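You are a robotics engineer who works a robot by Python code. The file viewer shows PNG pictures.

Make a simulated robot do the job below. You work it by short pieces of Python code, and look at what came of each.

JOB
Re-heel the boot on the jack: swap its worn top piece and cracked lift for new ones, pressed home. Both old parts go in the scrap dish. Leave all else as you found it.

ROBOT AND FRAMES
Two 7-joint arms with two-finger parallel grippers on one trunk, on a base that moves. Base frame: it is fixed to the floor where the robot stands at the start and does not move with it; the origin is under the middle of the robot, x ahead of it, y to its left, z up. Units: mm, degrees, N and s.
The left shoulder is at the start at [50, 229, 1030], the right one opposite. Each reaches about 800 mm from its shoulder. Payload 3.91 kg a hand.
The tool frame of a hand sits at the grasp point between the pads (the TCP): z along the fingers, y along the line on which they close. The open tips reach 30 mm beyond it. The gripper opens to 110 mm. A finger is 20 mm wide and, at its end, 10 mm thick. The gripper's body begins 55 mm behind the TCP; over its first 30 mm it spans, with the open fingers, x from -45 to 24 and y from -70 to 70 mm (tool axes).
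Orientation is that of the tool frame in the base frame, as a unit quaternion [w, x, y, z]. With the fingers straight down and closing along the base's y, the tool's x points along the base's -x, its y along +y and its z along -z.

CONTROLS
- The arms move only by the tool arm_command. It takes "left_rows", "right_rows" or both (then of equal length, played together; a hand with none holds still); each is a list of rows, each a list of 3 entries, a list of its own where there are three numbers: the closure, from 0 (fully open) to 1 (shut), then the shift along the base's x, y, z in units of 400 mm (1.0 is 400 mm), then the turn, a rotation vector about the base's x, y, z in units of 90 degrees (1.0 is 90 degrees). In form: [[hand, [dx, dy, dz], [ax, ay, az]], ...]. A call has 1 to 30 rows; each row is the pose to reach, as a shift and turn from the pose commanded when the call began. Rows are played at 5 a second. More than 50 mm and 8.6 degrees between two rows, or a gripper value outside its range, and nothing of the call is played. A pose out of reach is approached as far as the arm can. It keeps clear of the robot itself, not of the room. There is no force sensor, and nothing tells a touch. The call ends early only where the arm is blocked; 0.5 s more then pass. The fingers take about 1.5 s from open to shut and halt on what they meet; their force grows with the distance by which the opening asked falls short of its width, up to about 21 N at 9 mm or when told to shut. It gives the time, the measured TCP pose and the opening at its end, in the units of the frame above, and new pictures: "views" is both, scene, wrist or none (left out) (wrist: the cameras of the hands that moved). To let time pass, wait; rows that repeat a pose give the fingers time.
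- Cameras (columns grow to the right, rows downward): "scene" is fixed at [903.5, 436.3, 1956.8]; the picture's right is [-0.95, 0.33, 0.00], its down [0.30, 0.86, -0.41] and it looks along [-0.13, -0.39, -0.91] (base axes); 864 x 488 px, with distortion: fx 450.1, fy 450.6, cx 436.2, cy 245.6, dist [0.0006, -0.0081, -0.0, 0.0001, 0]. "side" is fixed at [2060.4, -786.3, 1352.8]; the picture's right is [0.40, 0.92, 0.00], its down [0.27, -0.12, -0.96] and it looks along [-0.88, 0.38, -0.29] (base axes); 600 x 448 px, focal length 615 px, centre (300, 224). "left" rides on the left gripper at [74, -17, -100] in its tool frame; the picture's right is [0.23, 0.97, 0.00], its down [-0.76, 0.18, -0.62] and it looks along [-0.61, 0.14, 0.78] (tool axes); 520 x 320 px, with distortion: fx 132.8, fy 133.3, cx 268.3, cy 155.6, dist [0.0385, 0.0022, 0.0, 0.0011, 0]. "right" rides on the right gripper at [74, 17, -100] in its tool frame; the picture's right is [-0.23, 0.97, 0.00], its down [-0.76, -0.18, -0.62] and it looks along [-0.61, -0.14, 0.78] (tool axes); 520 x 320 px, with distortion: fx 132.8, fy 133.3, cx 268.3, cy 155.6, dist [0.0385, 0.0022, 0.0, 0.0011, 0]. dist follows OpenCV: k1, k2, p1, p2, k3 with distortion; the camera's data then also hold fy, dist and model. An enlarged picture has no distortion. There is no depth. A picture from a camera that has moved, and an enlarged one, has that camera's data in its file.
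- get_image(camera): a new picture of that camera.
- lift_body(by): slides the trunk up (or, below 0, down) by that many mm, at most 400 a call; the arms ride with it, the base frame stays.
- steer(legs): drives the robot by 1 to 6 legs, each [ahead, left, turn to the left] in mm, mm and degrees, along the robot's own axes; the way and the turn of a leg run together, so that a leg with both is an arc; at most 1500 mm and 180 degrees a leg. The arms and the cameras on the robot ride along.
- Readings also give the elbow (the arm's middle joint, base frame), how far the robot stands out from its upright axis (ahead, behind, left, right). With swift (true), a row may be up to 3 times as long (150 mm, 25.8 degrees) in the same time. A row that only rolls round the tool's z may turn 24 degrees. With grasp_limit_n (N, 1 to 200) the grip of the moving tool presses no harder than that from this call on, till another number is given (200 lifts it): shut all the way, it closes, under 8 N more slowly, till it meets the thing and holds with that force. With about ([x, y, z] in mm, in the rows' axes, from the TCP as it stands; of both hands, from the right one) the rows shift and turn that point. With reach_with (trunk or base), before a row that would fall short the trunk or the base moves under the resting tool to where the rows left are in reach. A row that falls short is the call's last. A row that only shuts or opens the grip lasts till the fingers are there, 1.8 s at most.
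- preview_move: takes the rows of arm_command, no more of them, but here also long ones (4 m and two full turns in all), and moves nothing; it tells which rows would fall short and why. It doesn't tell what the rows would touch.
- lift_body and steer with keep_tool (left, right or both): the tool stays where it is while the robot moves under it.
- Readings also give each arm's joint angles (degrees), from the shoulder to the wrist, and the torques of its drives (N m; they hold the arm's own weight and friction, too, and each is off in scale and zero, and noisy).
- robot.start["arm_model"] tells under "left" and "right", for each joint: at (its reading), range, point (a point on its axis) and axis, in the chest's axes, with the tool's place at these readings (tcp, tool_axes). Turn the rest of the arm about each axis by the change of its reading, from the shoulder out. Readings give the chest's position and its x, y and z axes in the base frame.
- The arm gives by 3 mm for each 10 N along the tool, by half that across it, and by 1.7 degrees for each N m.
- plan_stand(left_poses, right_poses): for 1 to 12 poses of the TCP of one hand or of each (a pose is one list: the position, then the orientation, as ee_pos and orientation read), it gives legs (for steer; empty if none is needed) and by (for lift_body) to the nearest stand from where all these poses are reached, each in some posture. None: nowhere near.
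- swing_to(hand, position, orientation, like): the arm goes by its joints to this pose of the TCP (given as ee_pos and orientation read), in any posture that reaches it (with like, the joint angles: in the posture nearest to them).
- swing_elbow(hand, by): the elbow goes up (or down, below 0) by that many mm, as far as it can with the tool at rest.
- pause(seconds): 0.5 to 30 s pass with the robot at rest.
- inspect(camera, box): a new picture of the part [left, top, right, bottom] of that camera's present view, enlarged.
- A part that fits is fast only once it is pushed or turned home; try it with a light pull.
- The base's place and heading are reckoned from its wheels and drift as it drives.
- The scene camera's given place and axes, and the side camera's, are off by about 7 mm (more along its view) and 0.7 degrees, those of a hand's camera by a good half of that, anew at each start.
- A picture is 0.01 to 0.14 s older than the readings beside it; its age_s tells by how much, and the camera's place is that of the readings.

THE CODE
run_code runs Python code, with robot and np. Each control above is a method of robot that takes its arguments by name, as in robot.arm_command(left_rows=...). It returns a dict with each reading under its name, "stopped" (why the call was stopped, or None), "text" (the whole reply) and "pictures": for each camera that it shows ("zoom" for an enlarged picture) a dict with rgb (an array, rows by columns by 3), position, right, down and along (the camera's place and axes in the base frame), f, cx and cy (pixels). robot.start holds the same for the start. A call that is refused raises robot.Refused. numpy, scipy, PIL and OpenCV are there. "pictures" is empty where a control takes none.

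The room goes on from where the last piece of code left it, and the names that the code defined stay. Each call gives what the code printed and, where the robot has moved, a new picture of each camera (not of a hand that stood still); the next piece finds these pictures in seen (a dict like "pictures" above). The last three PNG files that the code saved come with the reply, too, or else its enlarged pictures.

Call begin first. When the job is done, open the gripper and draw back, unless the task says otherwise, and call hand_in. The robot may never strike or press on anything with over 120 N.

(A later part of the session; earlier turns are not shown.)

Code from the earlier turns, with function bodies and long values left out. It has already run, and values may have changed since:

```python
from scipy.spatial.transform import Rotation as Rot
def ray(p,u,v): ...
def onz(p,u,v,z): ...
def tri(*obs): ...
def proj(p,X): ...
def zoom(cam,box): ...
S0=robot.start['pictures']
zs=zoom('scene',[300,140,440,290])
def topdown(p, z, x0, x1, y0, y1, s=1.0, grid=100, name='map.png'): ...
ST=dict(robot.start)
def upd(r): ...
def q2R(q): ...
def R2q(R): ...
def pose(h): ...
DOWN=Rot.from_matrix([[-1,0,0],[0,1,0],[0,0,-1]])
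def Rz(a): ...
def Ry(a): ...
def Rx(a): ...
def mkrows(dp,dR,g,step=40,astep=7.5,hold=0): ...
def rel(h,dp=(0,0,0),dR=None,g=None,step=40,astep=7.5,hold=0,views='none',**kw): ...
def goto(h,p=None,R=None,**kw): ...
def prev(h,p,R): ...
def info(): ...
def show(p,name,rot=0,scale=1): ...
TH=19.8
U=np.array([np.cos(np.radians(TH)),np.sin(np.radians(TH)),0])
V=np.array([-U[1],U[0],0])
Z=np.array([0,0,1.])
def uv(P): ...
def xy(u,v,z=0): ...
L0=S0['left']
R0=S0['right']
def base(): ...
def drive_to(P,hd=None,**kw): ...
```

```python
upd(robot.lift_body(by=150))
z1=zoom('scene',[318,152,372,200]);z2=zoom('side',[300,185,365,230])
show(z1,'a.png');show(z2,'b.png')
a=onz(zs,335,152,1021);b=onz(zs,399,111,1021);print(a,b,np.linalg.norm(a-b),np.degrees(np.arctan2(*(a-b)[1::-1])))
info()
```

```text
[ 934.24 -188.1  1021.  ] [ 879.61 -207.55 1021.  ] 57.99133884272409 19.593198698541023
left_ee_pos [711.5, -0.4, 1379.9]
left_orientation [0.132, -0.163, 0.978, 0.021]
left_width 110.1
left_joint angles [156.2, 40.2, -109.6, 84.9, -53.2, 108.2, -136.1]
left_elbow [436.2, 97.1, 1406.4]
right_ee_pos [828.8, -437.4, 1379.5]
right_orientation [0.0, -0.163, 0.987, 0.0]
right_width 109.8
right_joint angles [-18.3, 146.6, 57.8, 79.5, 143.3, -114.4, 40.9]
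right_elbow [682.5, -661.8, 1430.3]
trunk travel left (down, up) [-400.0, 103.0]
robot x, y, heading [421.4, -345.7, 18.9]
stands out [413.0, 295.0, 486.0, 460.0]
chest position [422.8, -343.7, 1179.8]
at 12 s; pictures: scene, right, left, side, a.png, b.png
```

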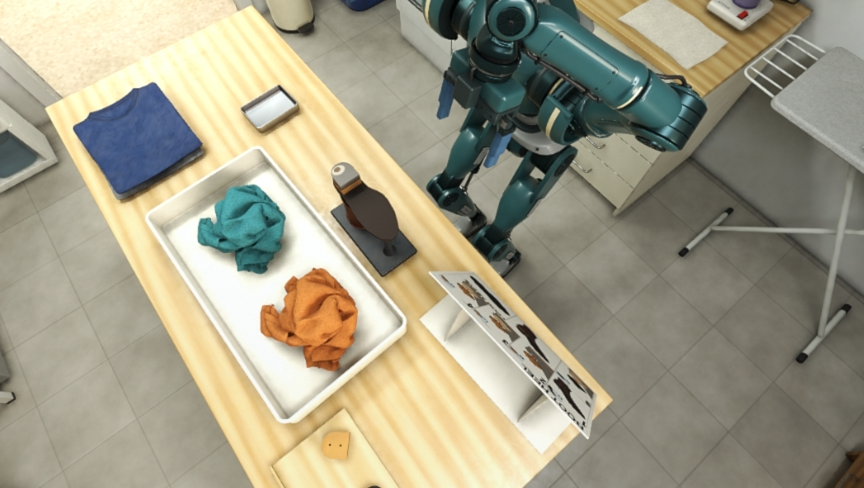

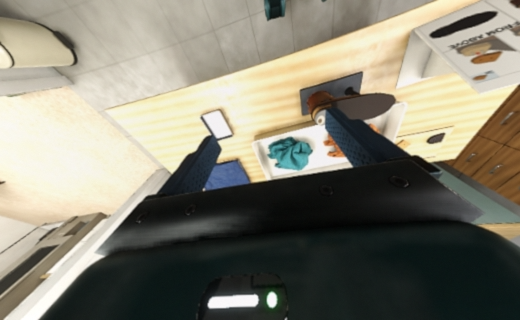

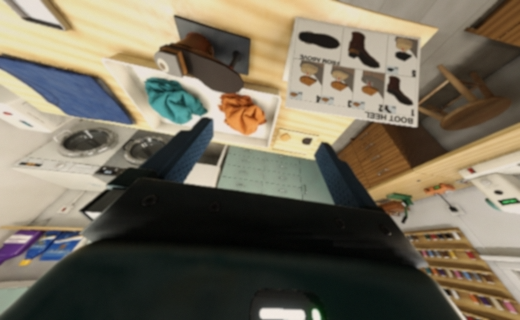

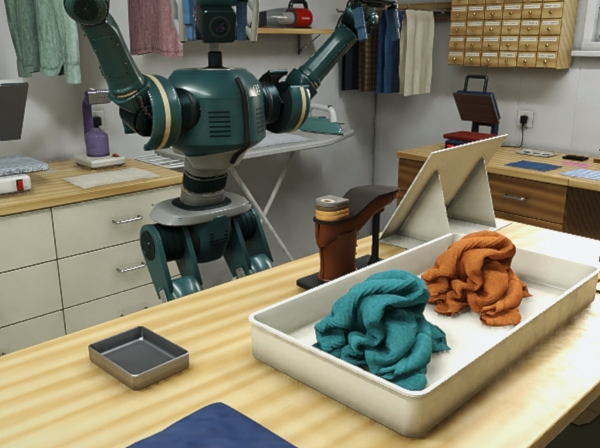

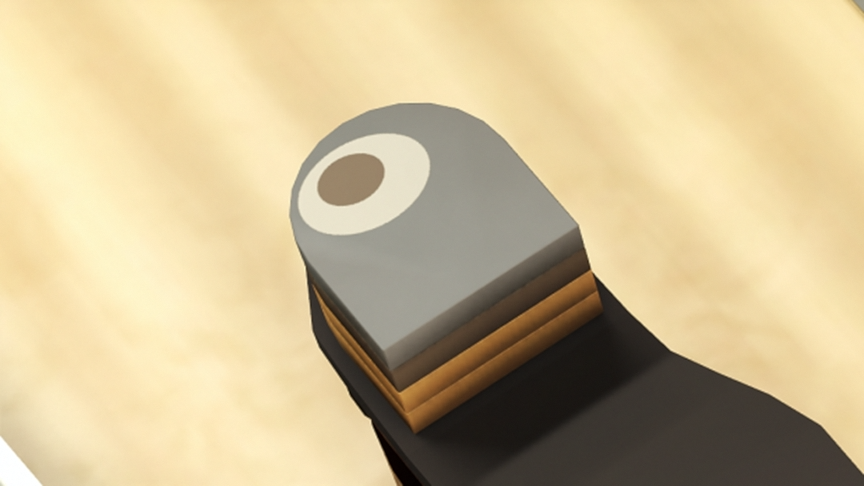

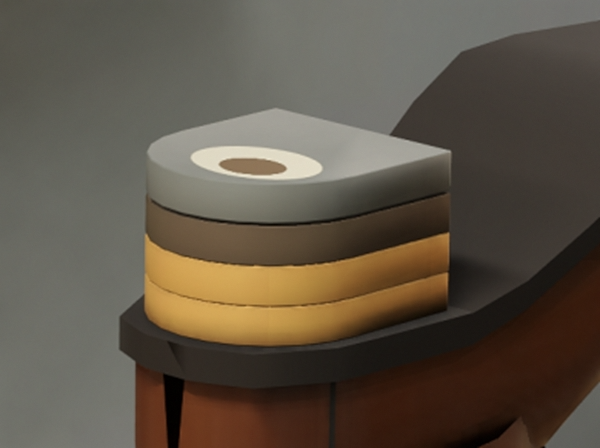

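```python
RH=Rz(TH+90)*DOWN
print(RH.as_matrix())
prev('right',xy(786,-520,1150),RH)
goto('right',xy(786,-560,1250),RH)
goto('right',xy(786,-520,1130),RH)
info()
```

```text
[[ 0.34 -0.94  0.  ]
 [-0.94 -0.34  0.  ]
 [-0.    0.   -1.  ]]
right hand would fall short: row 4, 5, 6, 7, 8, 9, 10 (row 4: joint 2, 6 at its end (1 is at the shoulder); short by 15.0 mm and 4.0 degrees; another posture of the arm reaches the last pose; with reach_with the robot looks for a place from which the rows are in reach)
right at [ 854.3 -390.6 1345.8] err [ -74.93 -129.95   95.8 ] rot err [  0.61   0.02 -66.47] w 109.8
right at [ 861.7 -373.1 1321.3] err [ -53.98 -150.09  191.3 ] rot err [  0.63  -0.15 -58.87] w 109.8
left_ee_pos [710.2, -1.2, 1379.7]
left_orientation [0.131, -0.163, 0.978, 0.022]
left_width 110.1
left_joint angles [156.2, 40.3, -109.6, 85.2, -53.2, 108.1, -136.0]
left_elbow [434.6, 96.7, 1404.3]
right_ee_pos [861.7, -373.1, 1321.3]
right_orientation [0.005, -0.43, 0.903, 0.002]
right_width 109.8
right_joint angles [-44.4, 146.6, 86.1, 81.9, 126.6, -114.6, 23.7]
right_elbow [773.2, -627.3, 1372.8]
trunk travel left (down, up) [-400.0, 103.0]
robot x, y, heading [421.3, -345.7, 18.9]
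stands out [454.0, 295.0, 486.0, 448.0]
chest position [421.9, -344.3, 1181.2]
at 14 s; pictures: scene, right, side
```

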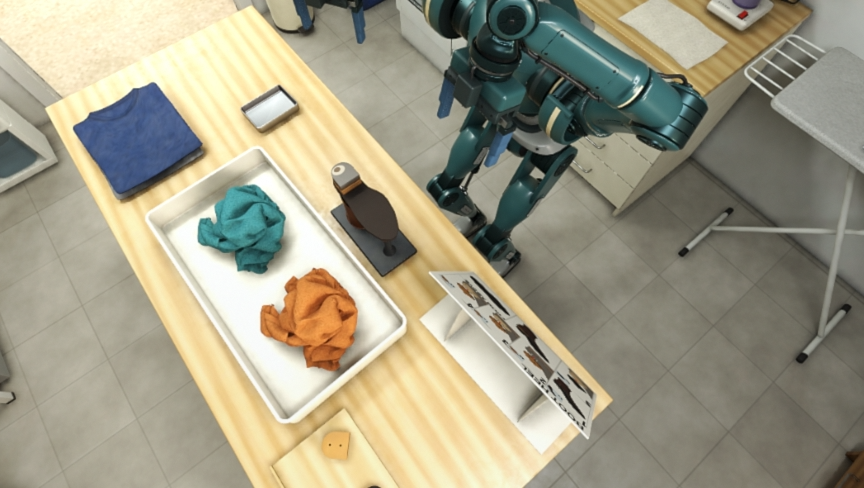

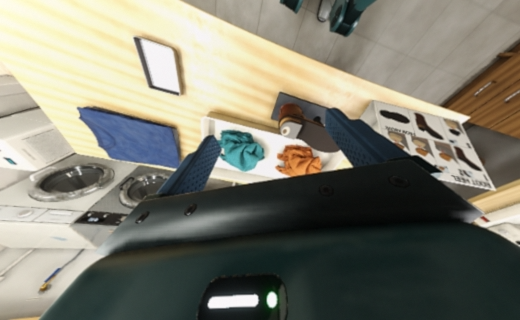

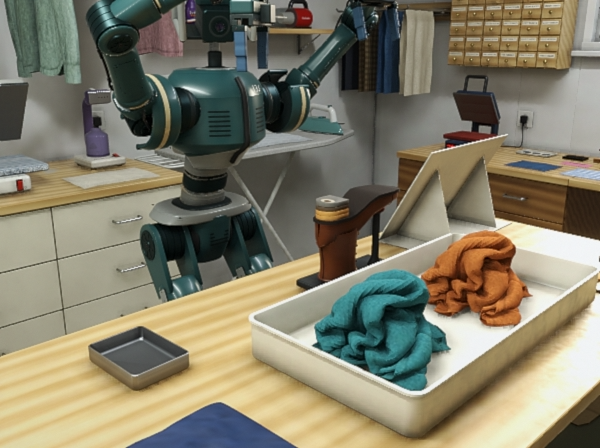

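```python
from scipy.optimize import least_squares
AM=robot.start['arm_model']
def fk(h,q,pts=False):
    m=AM[h];R=np.eye(3);t=np.zeros(3);P=[]
    for i in range(7):
        a=np.array(m['axis'][i]);a=a/np.linalg.norm(a);p=np.array(m['point'][i])
        P.append(R@p+t)
        Ri=Rot.from_rotvec(a*np.radians(q[i]-m['at'][i])).as_matrix()
        t=R@(p-Ri@p)+t;R=R@Ri
    T=R@np.array(m['tcp'])+t;Rt=R@np.array(m['tool_axes']).T
    return (T,Rt,P) if pts else (T,Rt)
def chest(): return np.array(ST['chest position'],float),np.array(ST['chest axes'],float).T
c,C=chest()
for h in ['left','right']:
    T,Rt=fk(h,ST[h+'_joint angles']);print(C@T+c,ST[h+'_ee_pos'],(Rot.from_matrix(C@Rt)*pose(h)[1].inv()).as_rotvec(degrees=True))
def iks(h,p,R,n=40,cc=None,seed=0):
    c,C=cc or chest();pt=C.T@(np.array(p)-c);Rt=C.T@R.as_matrix()
    rg=np.array(AM[h]['range']);mid=rg.mean(1);hw=(rg[:,1]-rg[:,0])/2
    rng=np.random.default_rng(seed);out=[]
    def f(q):
        T,Rq=fk(h,q);return np.r_[T-pt,Rot.from_matrix(Rq@Rt.T).as_rotvec(degrees=True)*3,((q-mid)/hw)**3*1.0]
    for i in range(n):
        s=least_squares(f,mid+hw*rng.uniform(-.8,.8,7),bounds=(rg[:,0],rg[:,1]),max_nfev=60)
        if np.linalg.norm(s.fun[:6])<2:
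            if not any(np.abs(s.x-o[1]).max()<15 for o in out):
                out.append((np.min(hw-np.abs(s.x-mid)),s.x,C@fk(h,s.x,True)[2][3]+c))
    out.sort(key=lambda o:-o[0])
    for o in out: print(round(o[0]),o[1].round(),'elbow uv',uv(o[2]).round())
    return out
print('right heel');o=iks('right',xy(786,-520,1060),RH,20)
print('right dish');o=iks('right',xy(791,-992,880),RH,20)
print('left heel');o=iks('left',xy(786,-520,1060),RH,20)
print('left heel other');o=iks('left',xy(786,-520,1060),Rz(180)*RH,20)
```

```text
[ 710.08   -1.03 1379.56] [710.2, -1.2, 1379.7] [-0.05  0.07 -0.04]
[ 860.36 -373.7  1321.5 ] [861.7, -373.1, 1321.3] [ 0.06  0.09 -0.03]
right heel
24 [ 111.   15. -109.   79.  -67.   82.  148.] elbow uv [ 612. -763. 1285.]
23 [101.  17. -94.  79. 100. -92. -29.] elbow uv [ 623. -772. 1238.]
right dish
40 [ 80.  58. -96.  54. -86.  75.  86.] elbow uv [ 503. -950. 1146.]
29 [  60.   55.  -58.   54. -108.   86.   84.] elbow uv [ 495. -943. 1096.]
28 [ 60.  55. -56.  54.  72. -87. -96.] elbow uv [ 495. -943. 1094.]
28 [ 83.   5. 102.  54.  89.  77.  29.] elbow uv [ 631. -747. 1139.]
23 [ 53.  51. -40.  54.  61. -92. -98.] elbow uv [ 496. -933. 1071.]
22 [  88.    7.  112.   54. -101.  -71. -150.] elbow uv [ 632. -754. 1162.]
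21 [  79.    4.   94.   54.  -83.  -81. -151.] elbow uv [ 628. -744. 1121.]
left heel
23 [ 105.    0. -101.   64.  -72.   87.  -27.] elbow uv [ 633. -261. 1259.]
13 [  90.   -0.  -76.   64.   84. -102.  155.] elbow uv [ 643. -263. 1188.]
left heel other
20 [ 98.   1. -89.  64.  96. -95. -25.] elbow uv [ 641. -258. 1223.]
20 [ 109.   -1. -106.   64.  -66.   84.  152.] elbow uv [ 629. -265. 1274.]
at 14 s; pictures: none, as the robot has not moved
```

```python
o=iks('right',xy(740,-620,1220),Rz(-30)*RH,15)
def swing(h,p,R,like=None):
    a=dict(hand=h,position=[float(x) for x in p],orientation=R2q(R))
    if like is not None: a['like']=[float(x) for x in like]
    r=upd(robot.swing_to(**a));print(pose(h)[0],ST[h+'_joint angles']);return r
swing('right',xy(740,-620,1220),Rz(-30)*RH,[125,25,-115,85,-50,100,140])
```

```text
14 [ 127.   31. -101.   85.  120. -101.   -7.] elbow uv [ 549. -842. 1342.]
6 [ 138.   27. -119.   85.  -48.   92.  166.] elbow uv [ 522. -826. 1386.]
Traceback (most recent call last):
  File "code14", line 7, in <module>
    swing('right',xy(740,-620,1220),Rz(-30)*RH,[125,25,-115,85,-50,100,140])
    ~~~~~^^^^^^^^^^^^^^^^^^^^^^^^^^^^^^^^^^^^^^^^^^^^^^^^^^^^^^^^^^^^^^^^^^^
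  File "code14", line 6, in swing
    r=upd(robot.swing_to(**a));print(pose(h)[0],ST[h+'_joint angles']);return r
          ~~~~~~~~~~~~~~^^^^^
Refused: it found no way there; nothing moved
at 14 s; pictures: scene, side
```

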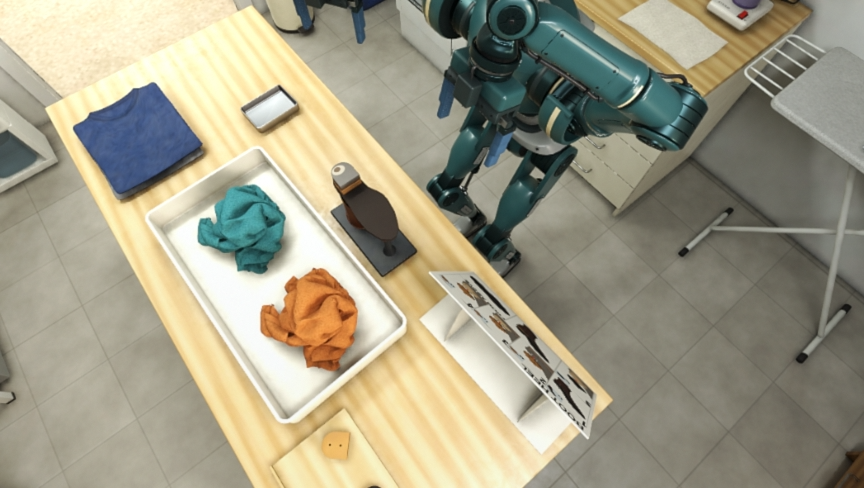

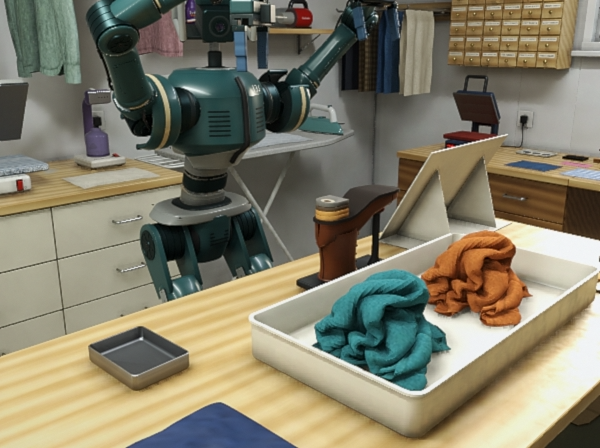

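```python
o=iks('right',xy(680,-880,1200),Rz(-45)*RH,15)
for like in [x[1] for x in o if x[1][2]<0 and x[1][5]<0]:
    try:
        swing('right',xy(680,-880,1200),Rz(-45)*RH,like);break
    except robot.Refused as e: print(e)
```

```text
19 [-16. 124.  27.  93. 123. -96. -28.] elbow uv [ 390. -950. 1350.]
16 [-11. 131.  16.  93. -50.  89. 147.] elbow uv [ 383. -928. 1380.]
4 [138. -19. 113.  93.  45.  86.  71.] elbow uv [ 534. -617. 1399.]
3 [ 135.  -20.  108.   93. -131.  -88. -111.] elbow uv [ 545. -611. 1386.]
3 [ 135.   68. -109.   93.  -72.  112.  160.] elbow uv [ 422. -978. 1271.]
2 [ 132.   69. -105.   93.  107. -113.  -20.] elbow uv [ 425. -979. 1265.]
[ 938.5 -597.1 1201.1] [130.5, 68.5, -102.8, 92.9, 106.5, -114.2, -19.4]
at 21 s; pictures: scene, right, side
```

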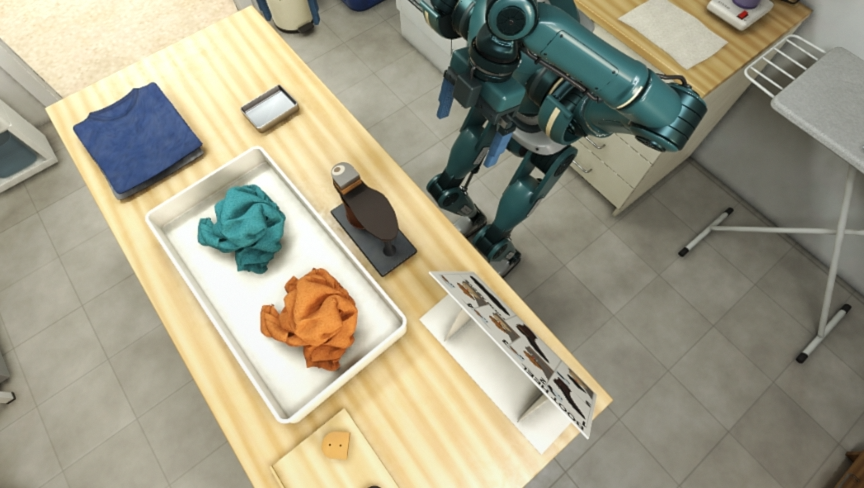

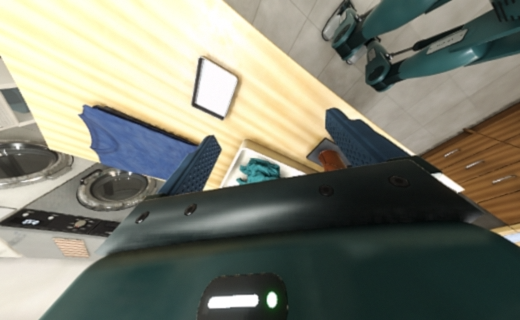

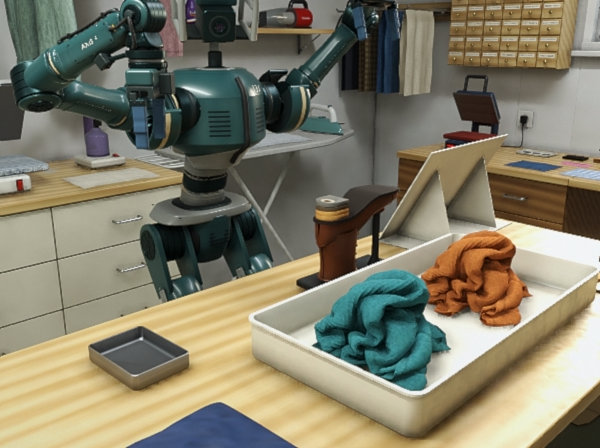

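```python
prev('right',xy(786,-560,1120),RH)
goto('right',xy(786,-700,1130),RH)
goto('right',xy(786,-520,1110),RH)
print(ST['right_joint angles'])
za=zoom('right',[190,10,350,170]);show(za,'a.png',0,2)
```

```text
every row is in reach
right at [ 974.  -393.  1128.1] err [-2.65 -0.63 -1.9 ] rot err [-0.07 -0.09 -0.01] w 109.8
right at [ 916.7 -223.8 1111.5] err [ 1.02 -0.79  1.5 ] rot err [-0.13 -0.19 -0.1 ] w 109.8
[111.8, 15.5, -100.6, 75.7, 111.2, -91.0, -32.2]
at 24 s; pictures: scene, right, side, a.png
```

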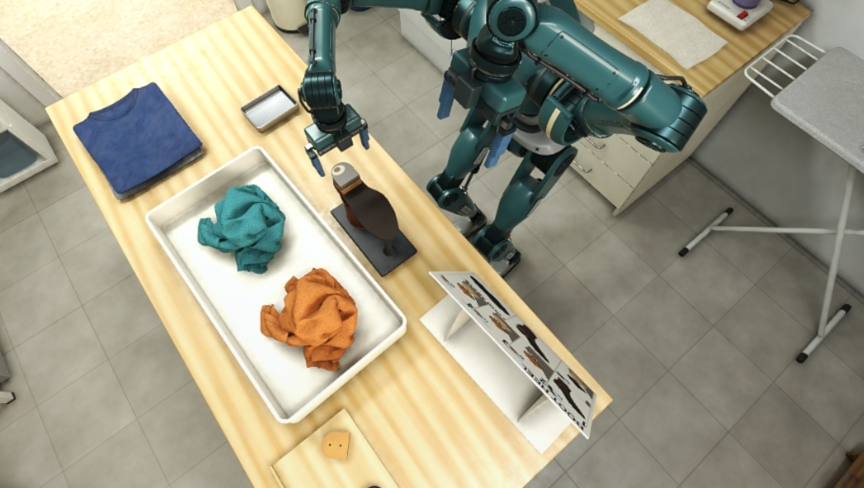

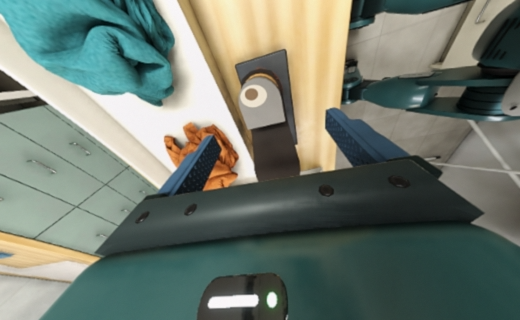

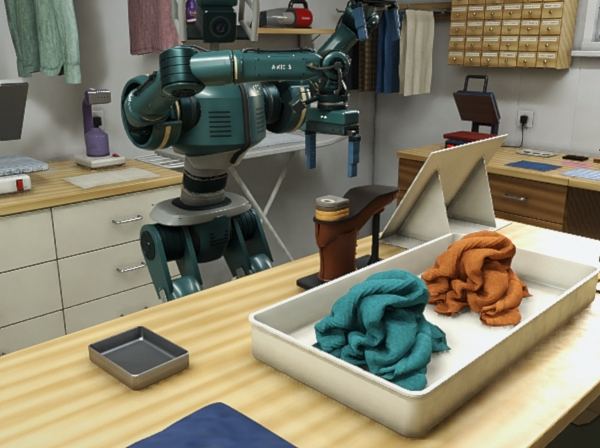

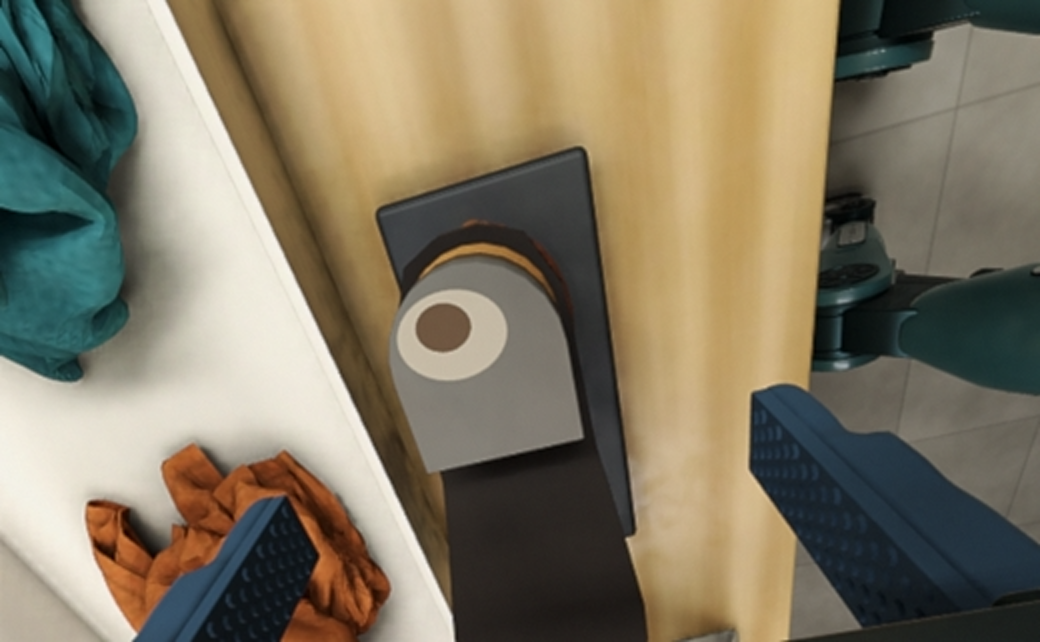

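```python
def look(h,P,half=45):
    p=robot.get_image(camera=h)['pictures'][h]
    c=proj(p,P)[0];H,W=p['rgb'].shape[:2]
    hx=half;hy=half*H/W
    cx=np.clip(c[0],hx,W-hx);cy=np.clip(c[1],hy,H-hy)
    z=zoom(h,[cx-hx,cy-hy,cx+hx,cy+hy])
    if h in('left','right'): z['tool']=pose(h)
    return z
def mont(ps,name,cols=2,scale=1):
    ims=[np.ascontiguousarray(p['rgb'] if isinstance(p,dict) else p) for p in ps]
    H=max(i.shape[0] for i in ims);W=max(i.shape[1] for i in ims);rows=int(np.ceil(len(ims)/cols))
    M=np.zeros((H*rows,W*cols,3),np.uint8)
    for k,i in enumerate(ims): M[k//cols*H:k//cols*H+i.shape[0],k%cols*W:k%cols*W+i.shape[1]]=i
    show(M,name,0,scale)
HC=xy(786,-522,1021)
cal=[]
for p,R in [(xy(786,-520,1110),RH),(xy(786,-520,1075),RH),(xy(786,-570,1085),RH),(xy(760,-520,1085),Rz(-70)*RH),(xy(800,-500,1085),Rz(50)*RH),(xy(786,-540,1090),Rot.from_rotvec(U*25,degrees=True)*RH)]:
    goto('right',p,R,hold=1);cal.append(look('right',HC,65))
mont(cal,'a.png',3)
```

```text
right at [ 915.4 -223.5 1110.1] err [-0.28 -0.49  0.1 ] rot err [0.2  0.28 0.4 ] w 109.8
right at [ 916.6 -223.7 1076. ] err [ 0.92 -0.69  1.  ] rot err [-0.04 -0.25 -0.1 ] w 109.8
right at [ 932.9 -268.7 1081.9] err [ 0.29  1.35 -3.1 ] rot err [ 0.07  0.09 -0.26] w 109.8
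right at [ 891.5 -231.1 1085.7] err [0.29 0.72 0.7 ] rot err [-0.03 -0.25  0.33] w 109.8
right at [ 922.9 -200.6 1085.5] err [ 0.83 -1.15  0.5 ] rot err [-0.13 -0.09 -0.08] w 109.8
right at [ 921.3 -241.7 1089.1] err [-1.15  0.13 -0.9 ] rot err [ 0.08  0.23 -0.07] w 109.8
at 35 s; pictures: scene, right, side, a.png
```

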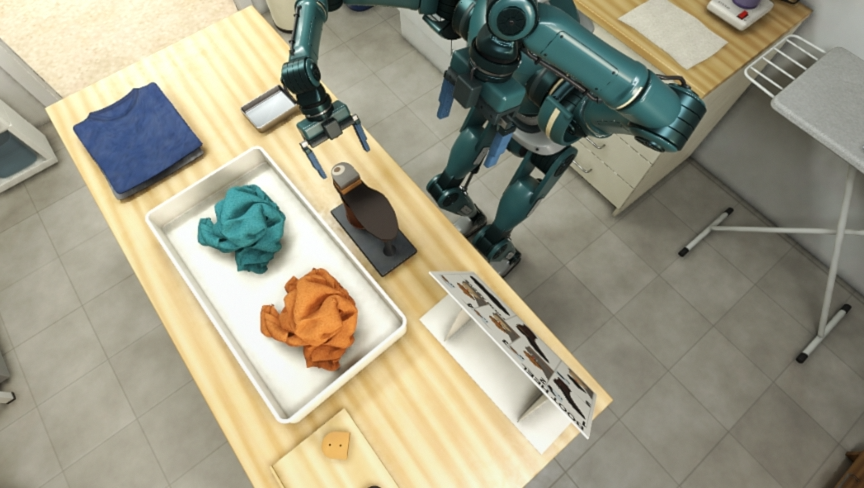

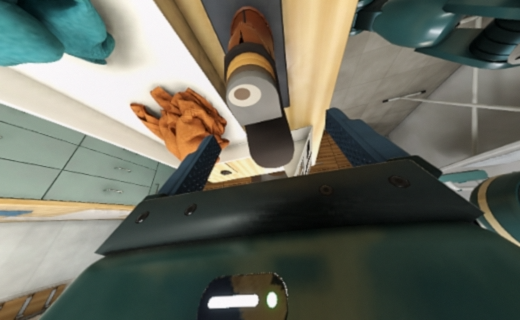

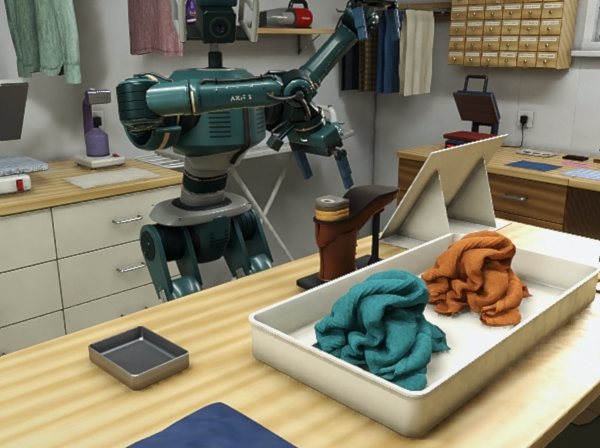

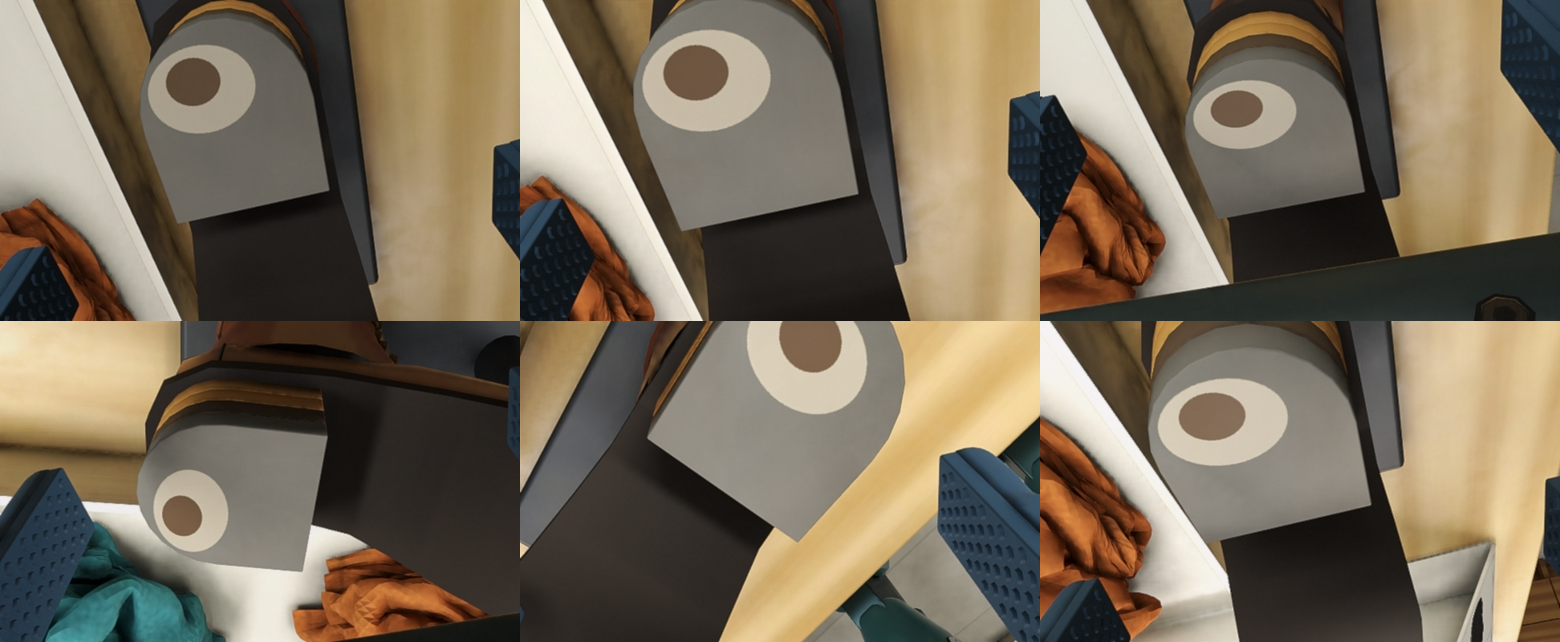

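```python
obs=np.array([[(176,223),(329,190),(193,82)],[(682,231),(858,193),(696,73)],[(1217,219),(1364,192),(1236.5,109)],[(303,571),(326,435),(182,516)],[(648,438),(798,542),(810,343)],[(1204,544),(1371,505),(1212,416)]],float)
print(cal[0]['rgb'].shape)
for k in range(6): obs[k]-=[k%3*520,k//3*321]
def corr(p,e):
    # e: translation (tool axes) and rotation (deg, tool axes) of the camera on its mount
    t,R=p['tool'];q=dict(p);dR=R*Rot.from_rotvec(e[3:],degrees=True)*R.inv()
    q['position']=np.array(p['position'])+R.apply(e[:3])
    for k in('right','down','along'): q[k]=dR.apply(p[k])
    return q
for j in range(3): X,res=tri(*[(cal[k],*obs[k,j]) for k in range(6)]);print(uv(X),res)
X0=np.array([tri(*[(cal[k],*obs[k,j]) for k in range(6)])[0] for j in range(3)])
def f(x):
    e=x[:6];X=x[6:15].reshape(3,3);d=x[15:].reshape(6,6)
    r=[(proj(corr(cal[k],e+d[k]),X)-obs[k]).ravel()/1.0 for k in range(6)]
    return np.r_[np.concatenate(r),e[:3]/3,e[3:]/0.4,(d[:,:3]/0.4).ravel(),(d[:,3:]/0.1).ravel(),(X[:,2]-X[:,2].mean())/0.3]
s=least_squares(f,np.r_[np.zeros(6),X0.ravel(),np.zeros(36)])
print(s.x[:6],[uv(x) for x in s.x[6:15].reshape(3,3)],s.cost,np.sqrt(np.diag(np.linalg.inv(s.jac.T@s.jac)))[:15]);print(s.x[15:].reshape(6,6))
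for k in range(6):
    t,R=cal[k]['tool'];print(R.inv().apply(cal[k]['position']-t),R.inv().apply(cal[k]['along']))
```

```text
(321, 520, 3)
[ 826.34 -503.73 1020.01] [1.73 0.55 1.91 2.38 3.94 0.77]
[ 765.56 -504.72 1020.35] [1.28 0.94 2.15 1.9  4.22 0.56]
[ 804.32 -552.48 1020.4 ] [1.79 0.92 2.08 2.03 3.58 0.1 ]
[-5.54 -2.94  2.22 -0.08  0.31  0.12] [array([ 826.42, -503.8 , 1024.46]), array([ 768.26, -504.42, 1024.52]), array([ 805.29, -550.21, 1024.43])] 18.531347461988215 [1.31 1.05 1.7  0.3  0.29 0.33 0.71 0.57 1.6  0.45 0.43 1.6  0.68 0.62 1.56]
[[ 0.26 -0.51 -0.06  0.11  0.05  0.02]
 [ 0.02 -0.23  0.17  0.03  0.02  0.03]
 [ 0.31  0.13  0.14 -0.02  0.07 -0.02]
 [-0.18  0.15  0.06 -0.04 -0.02  0.02]
 [-0.47  0.1  -0.53 -0.02 -0.13  0.01]
 [-0.04  0.32  0.28 -0.07  0.03 -0.04]]
[ 72.58  17.21 -99.7 ] [-0.61 -0.14  0.78]
[ 73.3   17.38 -99.51] [-0.61 -0.14  0.78]
[  73.8    17.45 -100.  ] [-0.61 -0.14  0.78]
[  72.9    17.71 -100.68] [-0.61 -0.14  0.78]
[ 72.91  17.12 -98.9 ] [-0.61 -0.14  0.78]
[  72.4    17.04 -100.55] [-0.61 -0.14  0.78]
at 35 s; pictures: none, as the robot has not moved
```

```python
EH={'right':s.x[:6].copy(),'left':np.zeros(6)}
goto('right',xy(797,-600,1110),RH,hold=1)
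fing=[]
for g in (0,0.45,0.8):
    rel('right',g=g,hold=4)
    z=zoom('right',[190,85,370,195]);z['tool']=pose('right');z['w']=ST['right_width'];fing.append(z);print(z['w'],z['rgb'].shape)
rel('right',g=0,hold=4)
for k in range(3): show(fing[k],'abc'[k]+'.png',0,2)
```

```text
right at [ 953.6 -293.2 1109.7] err [ 0.48  1.35 -0.3 ] rot err [ 0.06 -0.32  0.15] w 109.8
109.8 (321, 520, 3)
59.6 (321, 520, 3)
22.1 (321, 520, 3)
at 43 s; pictures: scene, right, side, a.png, b.png, c.png
```

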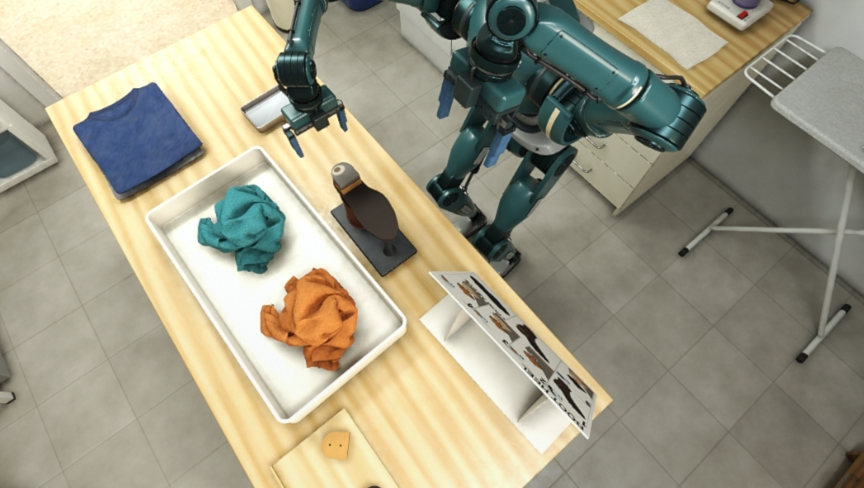

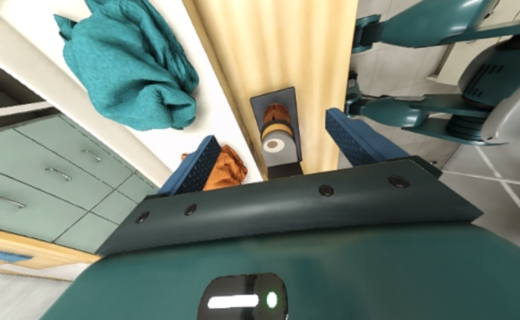

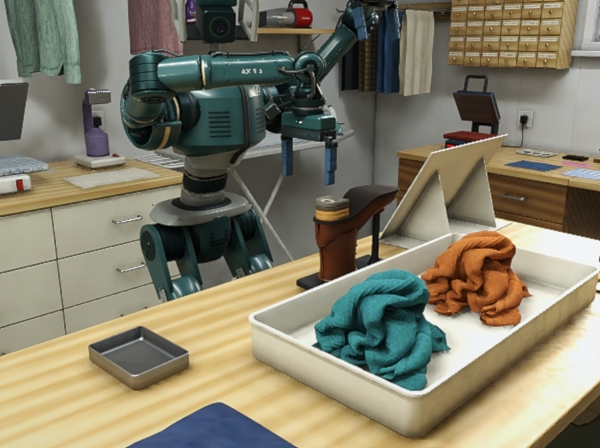

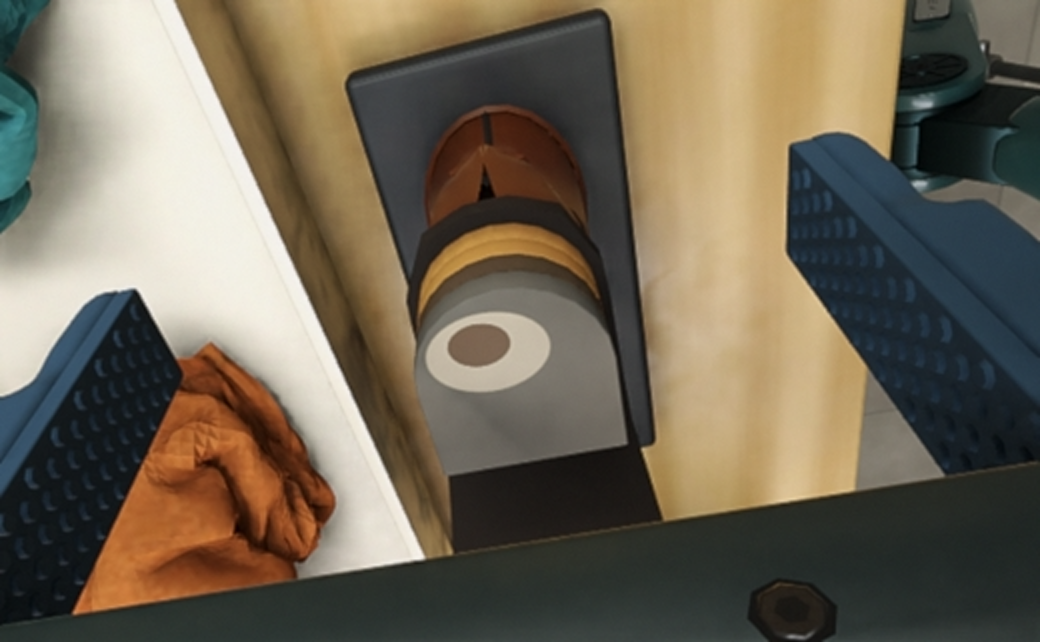

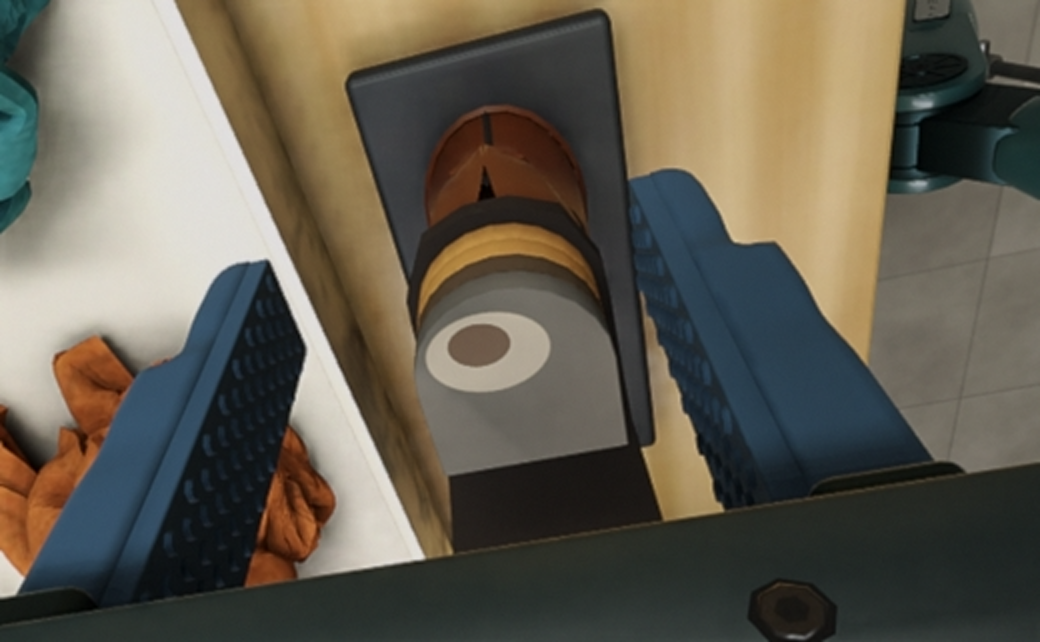

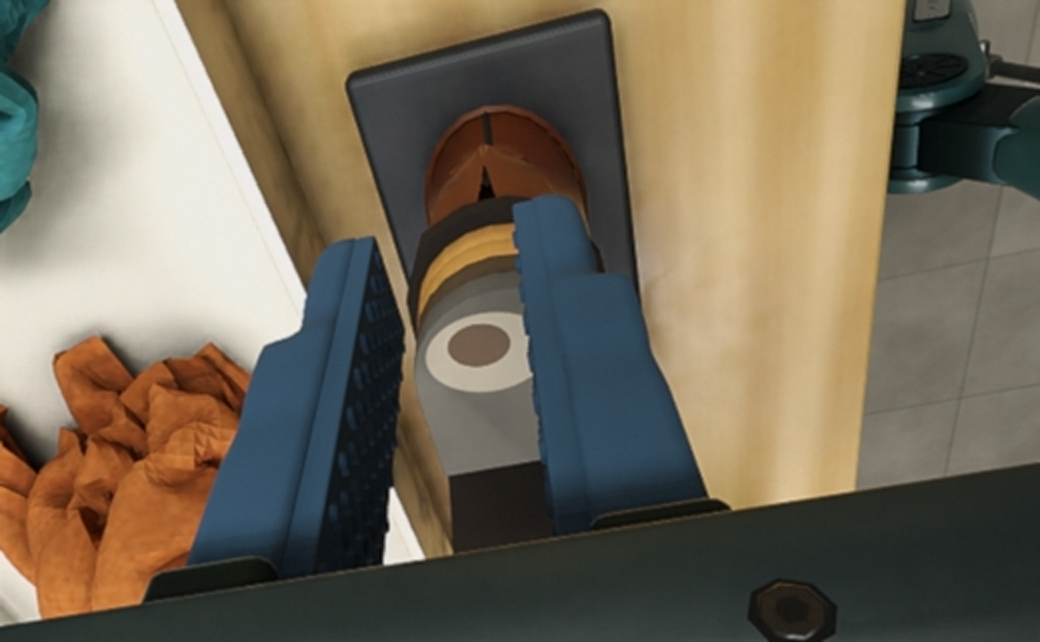

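```python
NOM={'right':dict(position=np.array([74,17,-100.]),R=Rot.from_matrix(np.array([[-0.2288,0.9735,0],[-0.7607,-0.1789,-0.6239],[-0.6075,-0.1426,0.7815]]).T)),
     'left':dict(position=np.array([74,-17,-100.]),R=Rot.from_matrix(np.array([[0.2288,0.9735,0],[-0.7607,0.1789,-0.6239],[-0.6075,0.1426,0.7815]]).T))}
def toolcam(p,h,e=None):
    e=EH[h] if e is None else e
    q=dict(p);M=(Rot.from_rotvec(e[3:],degrees=True)*NOM[h]['R']).as_matrix()
    q['position']=NOM[h]['position']+e[:3];q['right'],q['down'],q['along']=M.T;return q
def worldcam(p,h,e=None):
    # mean of the two noisy readings (tool's and camera's) for the tool pose
    q=toolcam(p,h,e);t,R=p['tool']
    Rc=Rot.from_matrix(np.array([p['right'],p['down'],p['along']]).T)*NOM[h]['R'].inv()
    tc=np.array(p['position'])-Rc.apply(NOM[h]['position'])
    R=Rot.concatenate([R,Rc]).mean();t=(t+tc)/2
    q['position']=t+R.apply(q['position'])
    for k in('right','down','along'): q[k]=R.apply(q[k])
    return q
fo=[(0,1,-1,134,289),(0,-1,-1,183,376),(0,1,1,790,146),(0,-1,1,787,254),(1,1,-1,268,260),(1,-1,-1,306,348),(1,1,1,628,181),(2,1,-1,373,236),(2,1,1,513,205)]
def fres(e,a,b,zt,fing=fing,fo=fo,h='right'):
    return np.concatenate([proj(toolcam(fing[k],h,e),[sx*a,sy*(fing[k]['w']/2+b),zt])[0]-np.array([u,v])/2 for k,sx,sy,u,v in fo])
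def f(x):
    e=x[:6];X=x[6:15].reshape(3,3);d=x[15:51].reshape(6,6);a,b,zt=x[51:]
    r=[(proj(worldcam(cal[k],'right',e+d[k]),X)-obs[k]).ravel()/1.0 for k in range(6)]
    return np.r_[np.concatenate(r),fres(e,a,b,zt)/0.7,(a-10)/1,b/1,(zt-30)/1,e[:3]/3,e[3:]/0.4,(d[:,:3]/0.4).ravel(),(d[:,3:]/0.1).ravel(),(X[:,2]-X[:,2].mean())/0.3]
s=least_squares(f,np.r_[np.zeros(6),X0.ravel(),np.zeros(36),10,0,30])
print(s.x[:6],[uv(x) for x in s.x[6:15].reshape(3,3)],s.x[51:],s.cost,np.sqrt(np.diag(np.linalg.inv(s.jac.T@s.jac)))[:15]);print(fres(s.x[:6],*s.x[51:]))
```

```text
[-10.29  -1.77   7.64   0.07   0.28  -0.01] [array([ 823.53, -503.27, 1026.11]), array([ 767.81, -504.04, 1026.19]), array([ 803.35, -547.79, 1026.02])] [ 9.6   1.06 29.42] 31.059922231590427 [0.66 0.62 0.99 0.22 0.28 0.14 0.33 0.47 0.96 0.31 0.4  0.94 0.29 0.34 0.92]
[ 0.5  -0.11 -0.16 -0.65 -0.13 -0.34 -0.27 -0.    0.13 -0.21  0.28  0.97  0.2  -0.16 -0.23  0.37  0.38  0.4 ]
at 43 s; pictures: none, as the robot has not moved
```

```python
EH['right']=s.x[:6].copy()
RH2=Rz(0.7)*RH
goto('right',xy(796.5,-527,1100),RH2,g=0.3)
goto('right',xy(796.5,-527,1062),RH2,hold=1)
def sidez(box=[295,170,375,230]): return zoom('side',box)
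zsd=sidez();zw=look('right',xy(796,-530,1022),75);zsc=zoom('scene',[300,135,390,200])
show(zsd,'a.png',0,2);show(zw,'b.png',0,2);show(zsc,'c.png')
print(uv(pose('right')[0]),zsd['f'],onz(z1,386,350,1024)-onz(z1,578,225,1024))
```

```text
right at [ 927.1 -224.9 1100.4] err [-0.83  1.14  0.4 ] rot err [-0.51  0.07 -0.23] w 77.1
right at [ 927.8 -226.4 1063.8] err [-0.13 -0.36  1.8 ] rot err [0.13 0.19 0.12] w 77.1
[ 796.26 -527.3  1063.8 ] 4595.2 [52.45 19.18  0.  ]
at 45 s; pictures: scene, right, side, a.png, b.png, c.png
```

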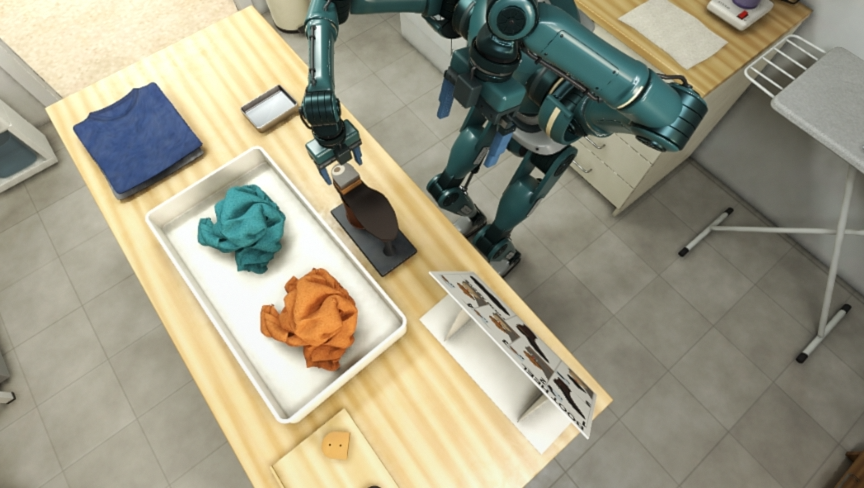

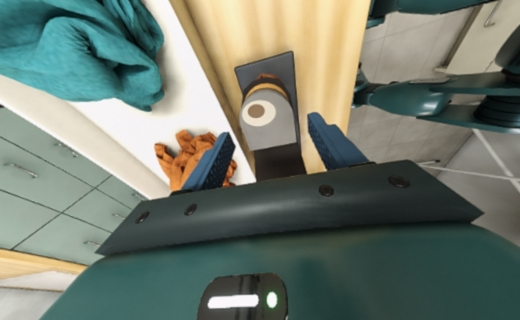

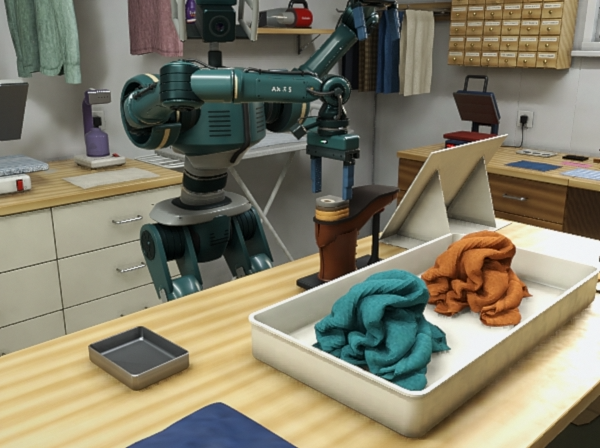

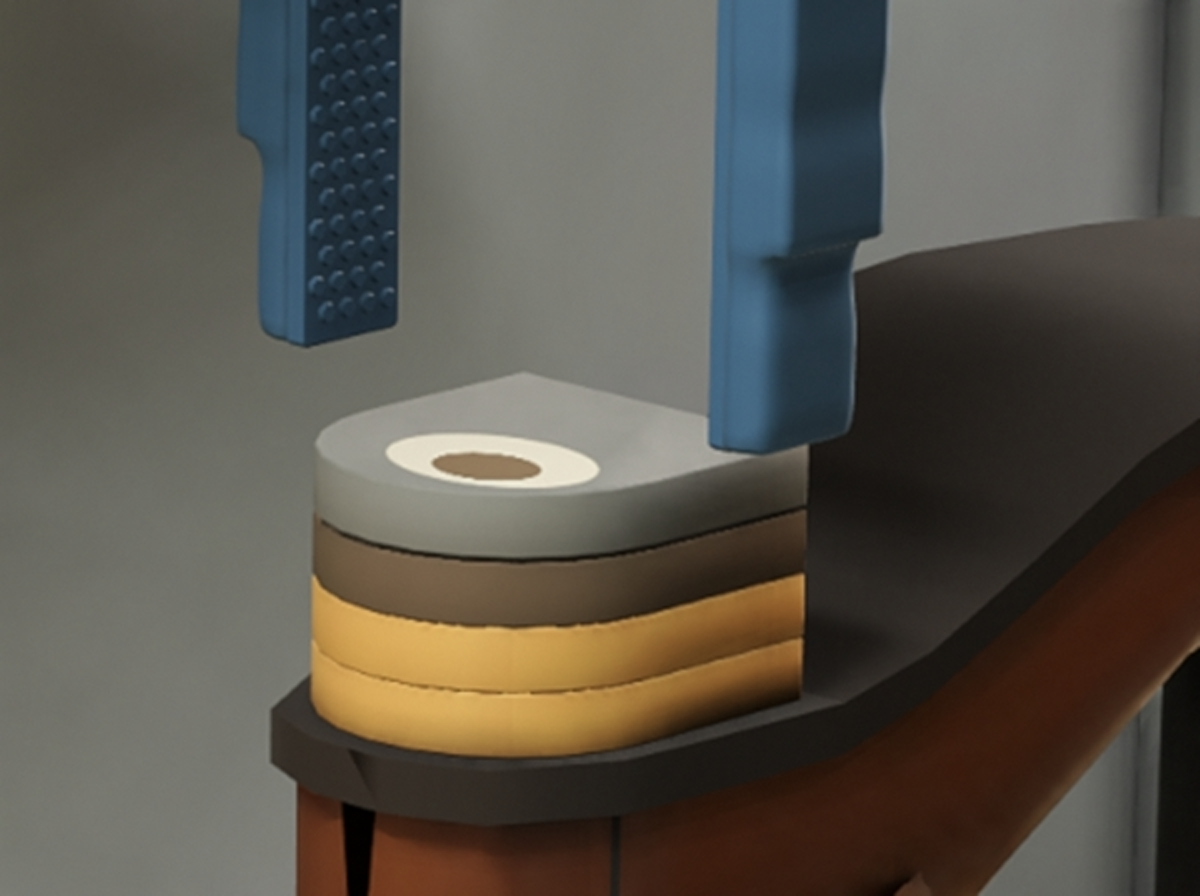

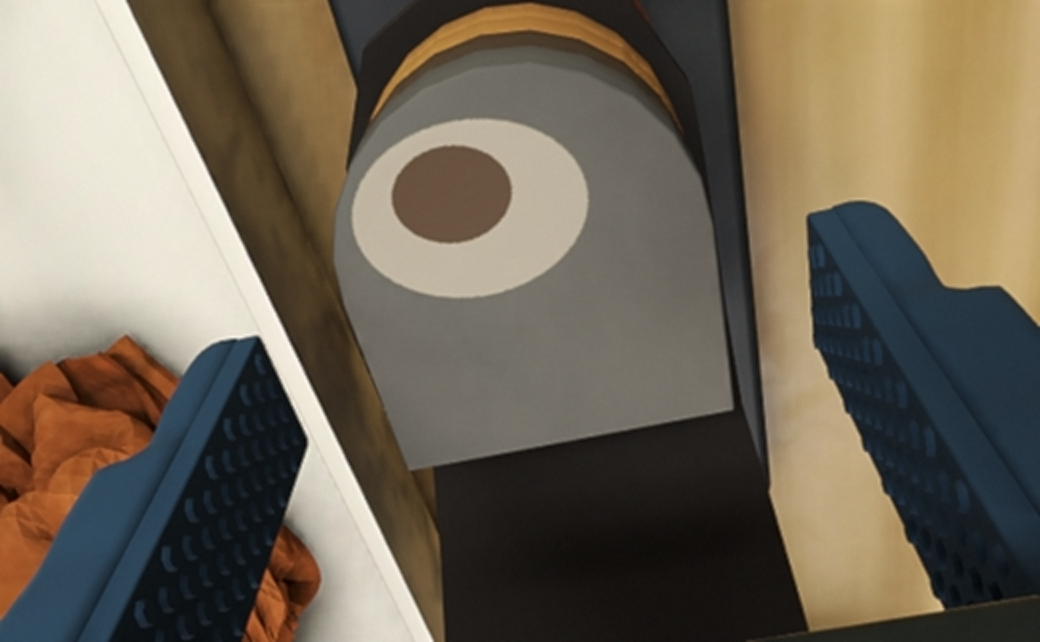

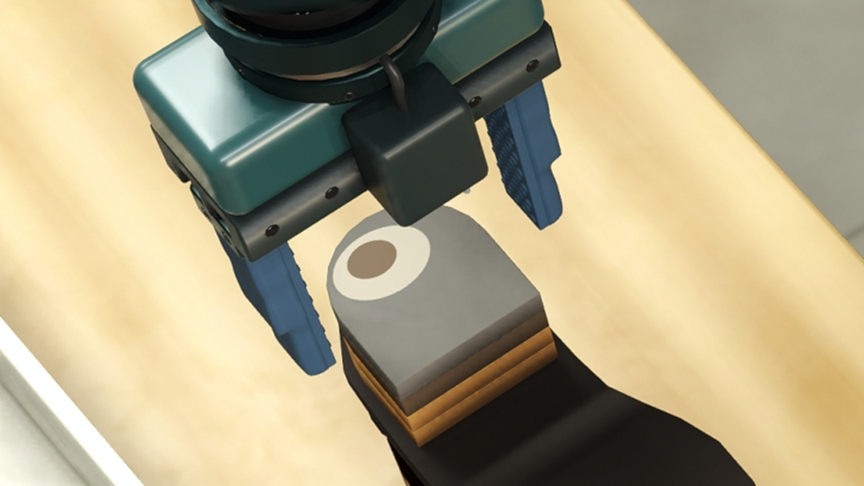

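```python
HA,HB,HW=s.x[6:15].reshape(3,3)
def shiftcam(p,pts,px):
    def g(d):
        q=dict(p);q['position']=np.array(p['position'])+d
        return np.r_[(proj(q,pts)-np.array(px)).ravel(),d/30]
    d=least_squares(g,np.zeros(3));q=dict(p);q['position']=np.array(p['position'])+d.x;print('shift',d.x,d.fun);return q
qs=shiftcam(zsd,[HB,HW],np.array([(524,372),(486,466)])/2)
qc=shiftcam(zsc,[HA,HB,HW],[(398,389),(540,290),(371,259)])
def tips(h,w=None):
    t,R=pose(h);w=w or ST[h+'_width']
    return np.array([t+R.apply([sx*9.8,sy*(w/2+1),29.6]) for sy in(1,-1) for sx in(1,-1)])
print(proj(qs,tips('right'))*2,'seen (306,346),(397,326),(710,444)')
print(proj(qc,tips('right')),'seen -, (541,229), -, (335,364)')
wc=worldcam(zw,'right')
for u_,v_ in [(411,470),(733,409),(451,193),(525,61)]: print(uv(onz(wc,u_/2,v_/2,1026)))
for a,b,X in [((524,372),(540,290),HB),((486,466),(371,259),HW),((397,326),(541,229),None)]: print(uv(tri((qs,a[0]/2,a[1]/2),(qc,*b))[0]))
print([uv(t) for t in tips('right')])
# layer lines at the near edge
for v_ in (492,557,562,626,690,757):
    o,d=ray(qs,540/2,v_/2);P=onz(qs,540/2,492/2,1026);k=np.linalg.norm((P-o)[:2])/np.linalg.norm(d[:2]);print((o+k*d)[2])
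```

```text
shift [ 16.51 -13.82   7.95] [-0.89 -1.    0.85  0.96  0.55 -0.46  0.26]
shift [ 12.45 -25.98 -24.63] [-1.54 -1.99  1.31  0.93  0.25  1.08  0.41 -0.87 -0.82]
[[308.96 341.62]
 [402.14 318.73]
 [711.27 441.4 ]
 [804.32 416.55]] seen (306,346),(397,326),(710,444)
[[505.68 189.51]
 [541.5  228.93]
 [299.53 324.07]
 [334.83 365.07]] seen -, (541,229), -, (335,364)
[ 822.7  -502.69 1026.  ]
[ 767.5  -503.27 1026.  ]
[ 803.   -547.64 1026.  ]
[ 789.08 -562.13 1026.  ]
[ 768.15 -504.38 1026.18]
[ 803.22 -548.01 1026.32]
[ 756.31 -518.78 1033.31]
[array([ 756.78, -537.56, 1034.26]), array([ 756.5 , -517.97, 1034.32]), array([ 835.88, -536.43, 1034.08]), array([ 835.6 , -516.84, 1034.14])]
1026.0
1016.5157152203287
1015.7844798051394
1006.4034392212376
996.9828482486157
987.0780199595531
at 45 s; pictures: none, as the robot has not moved
```

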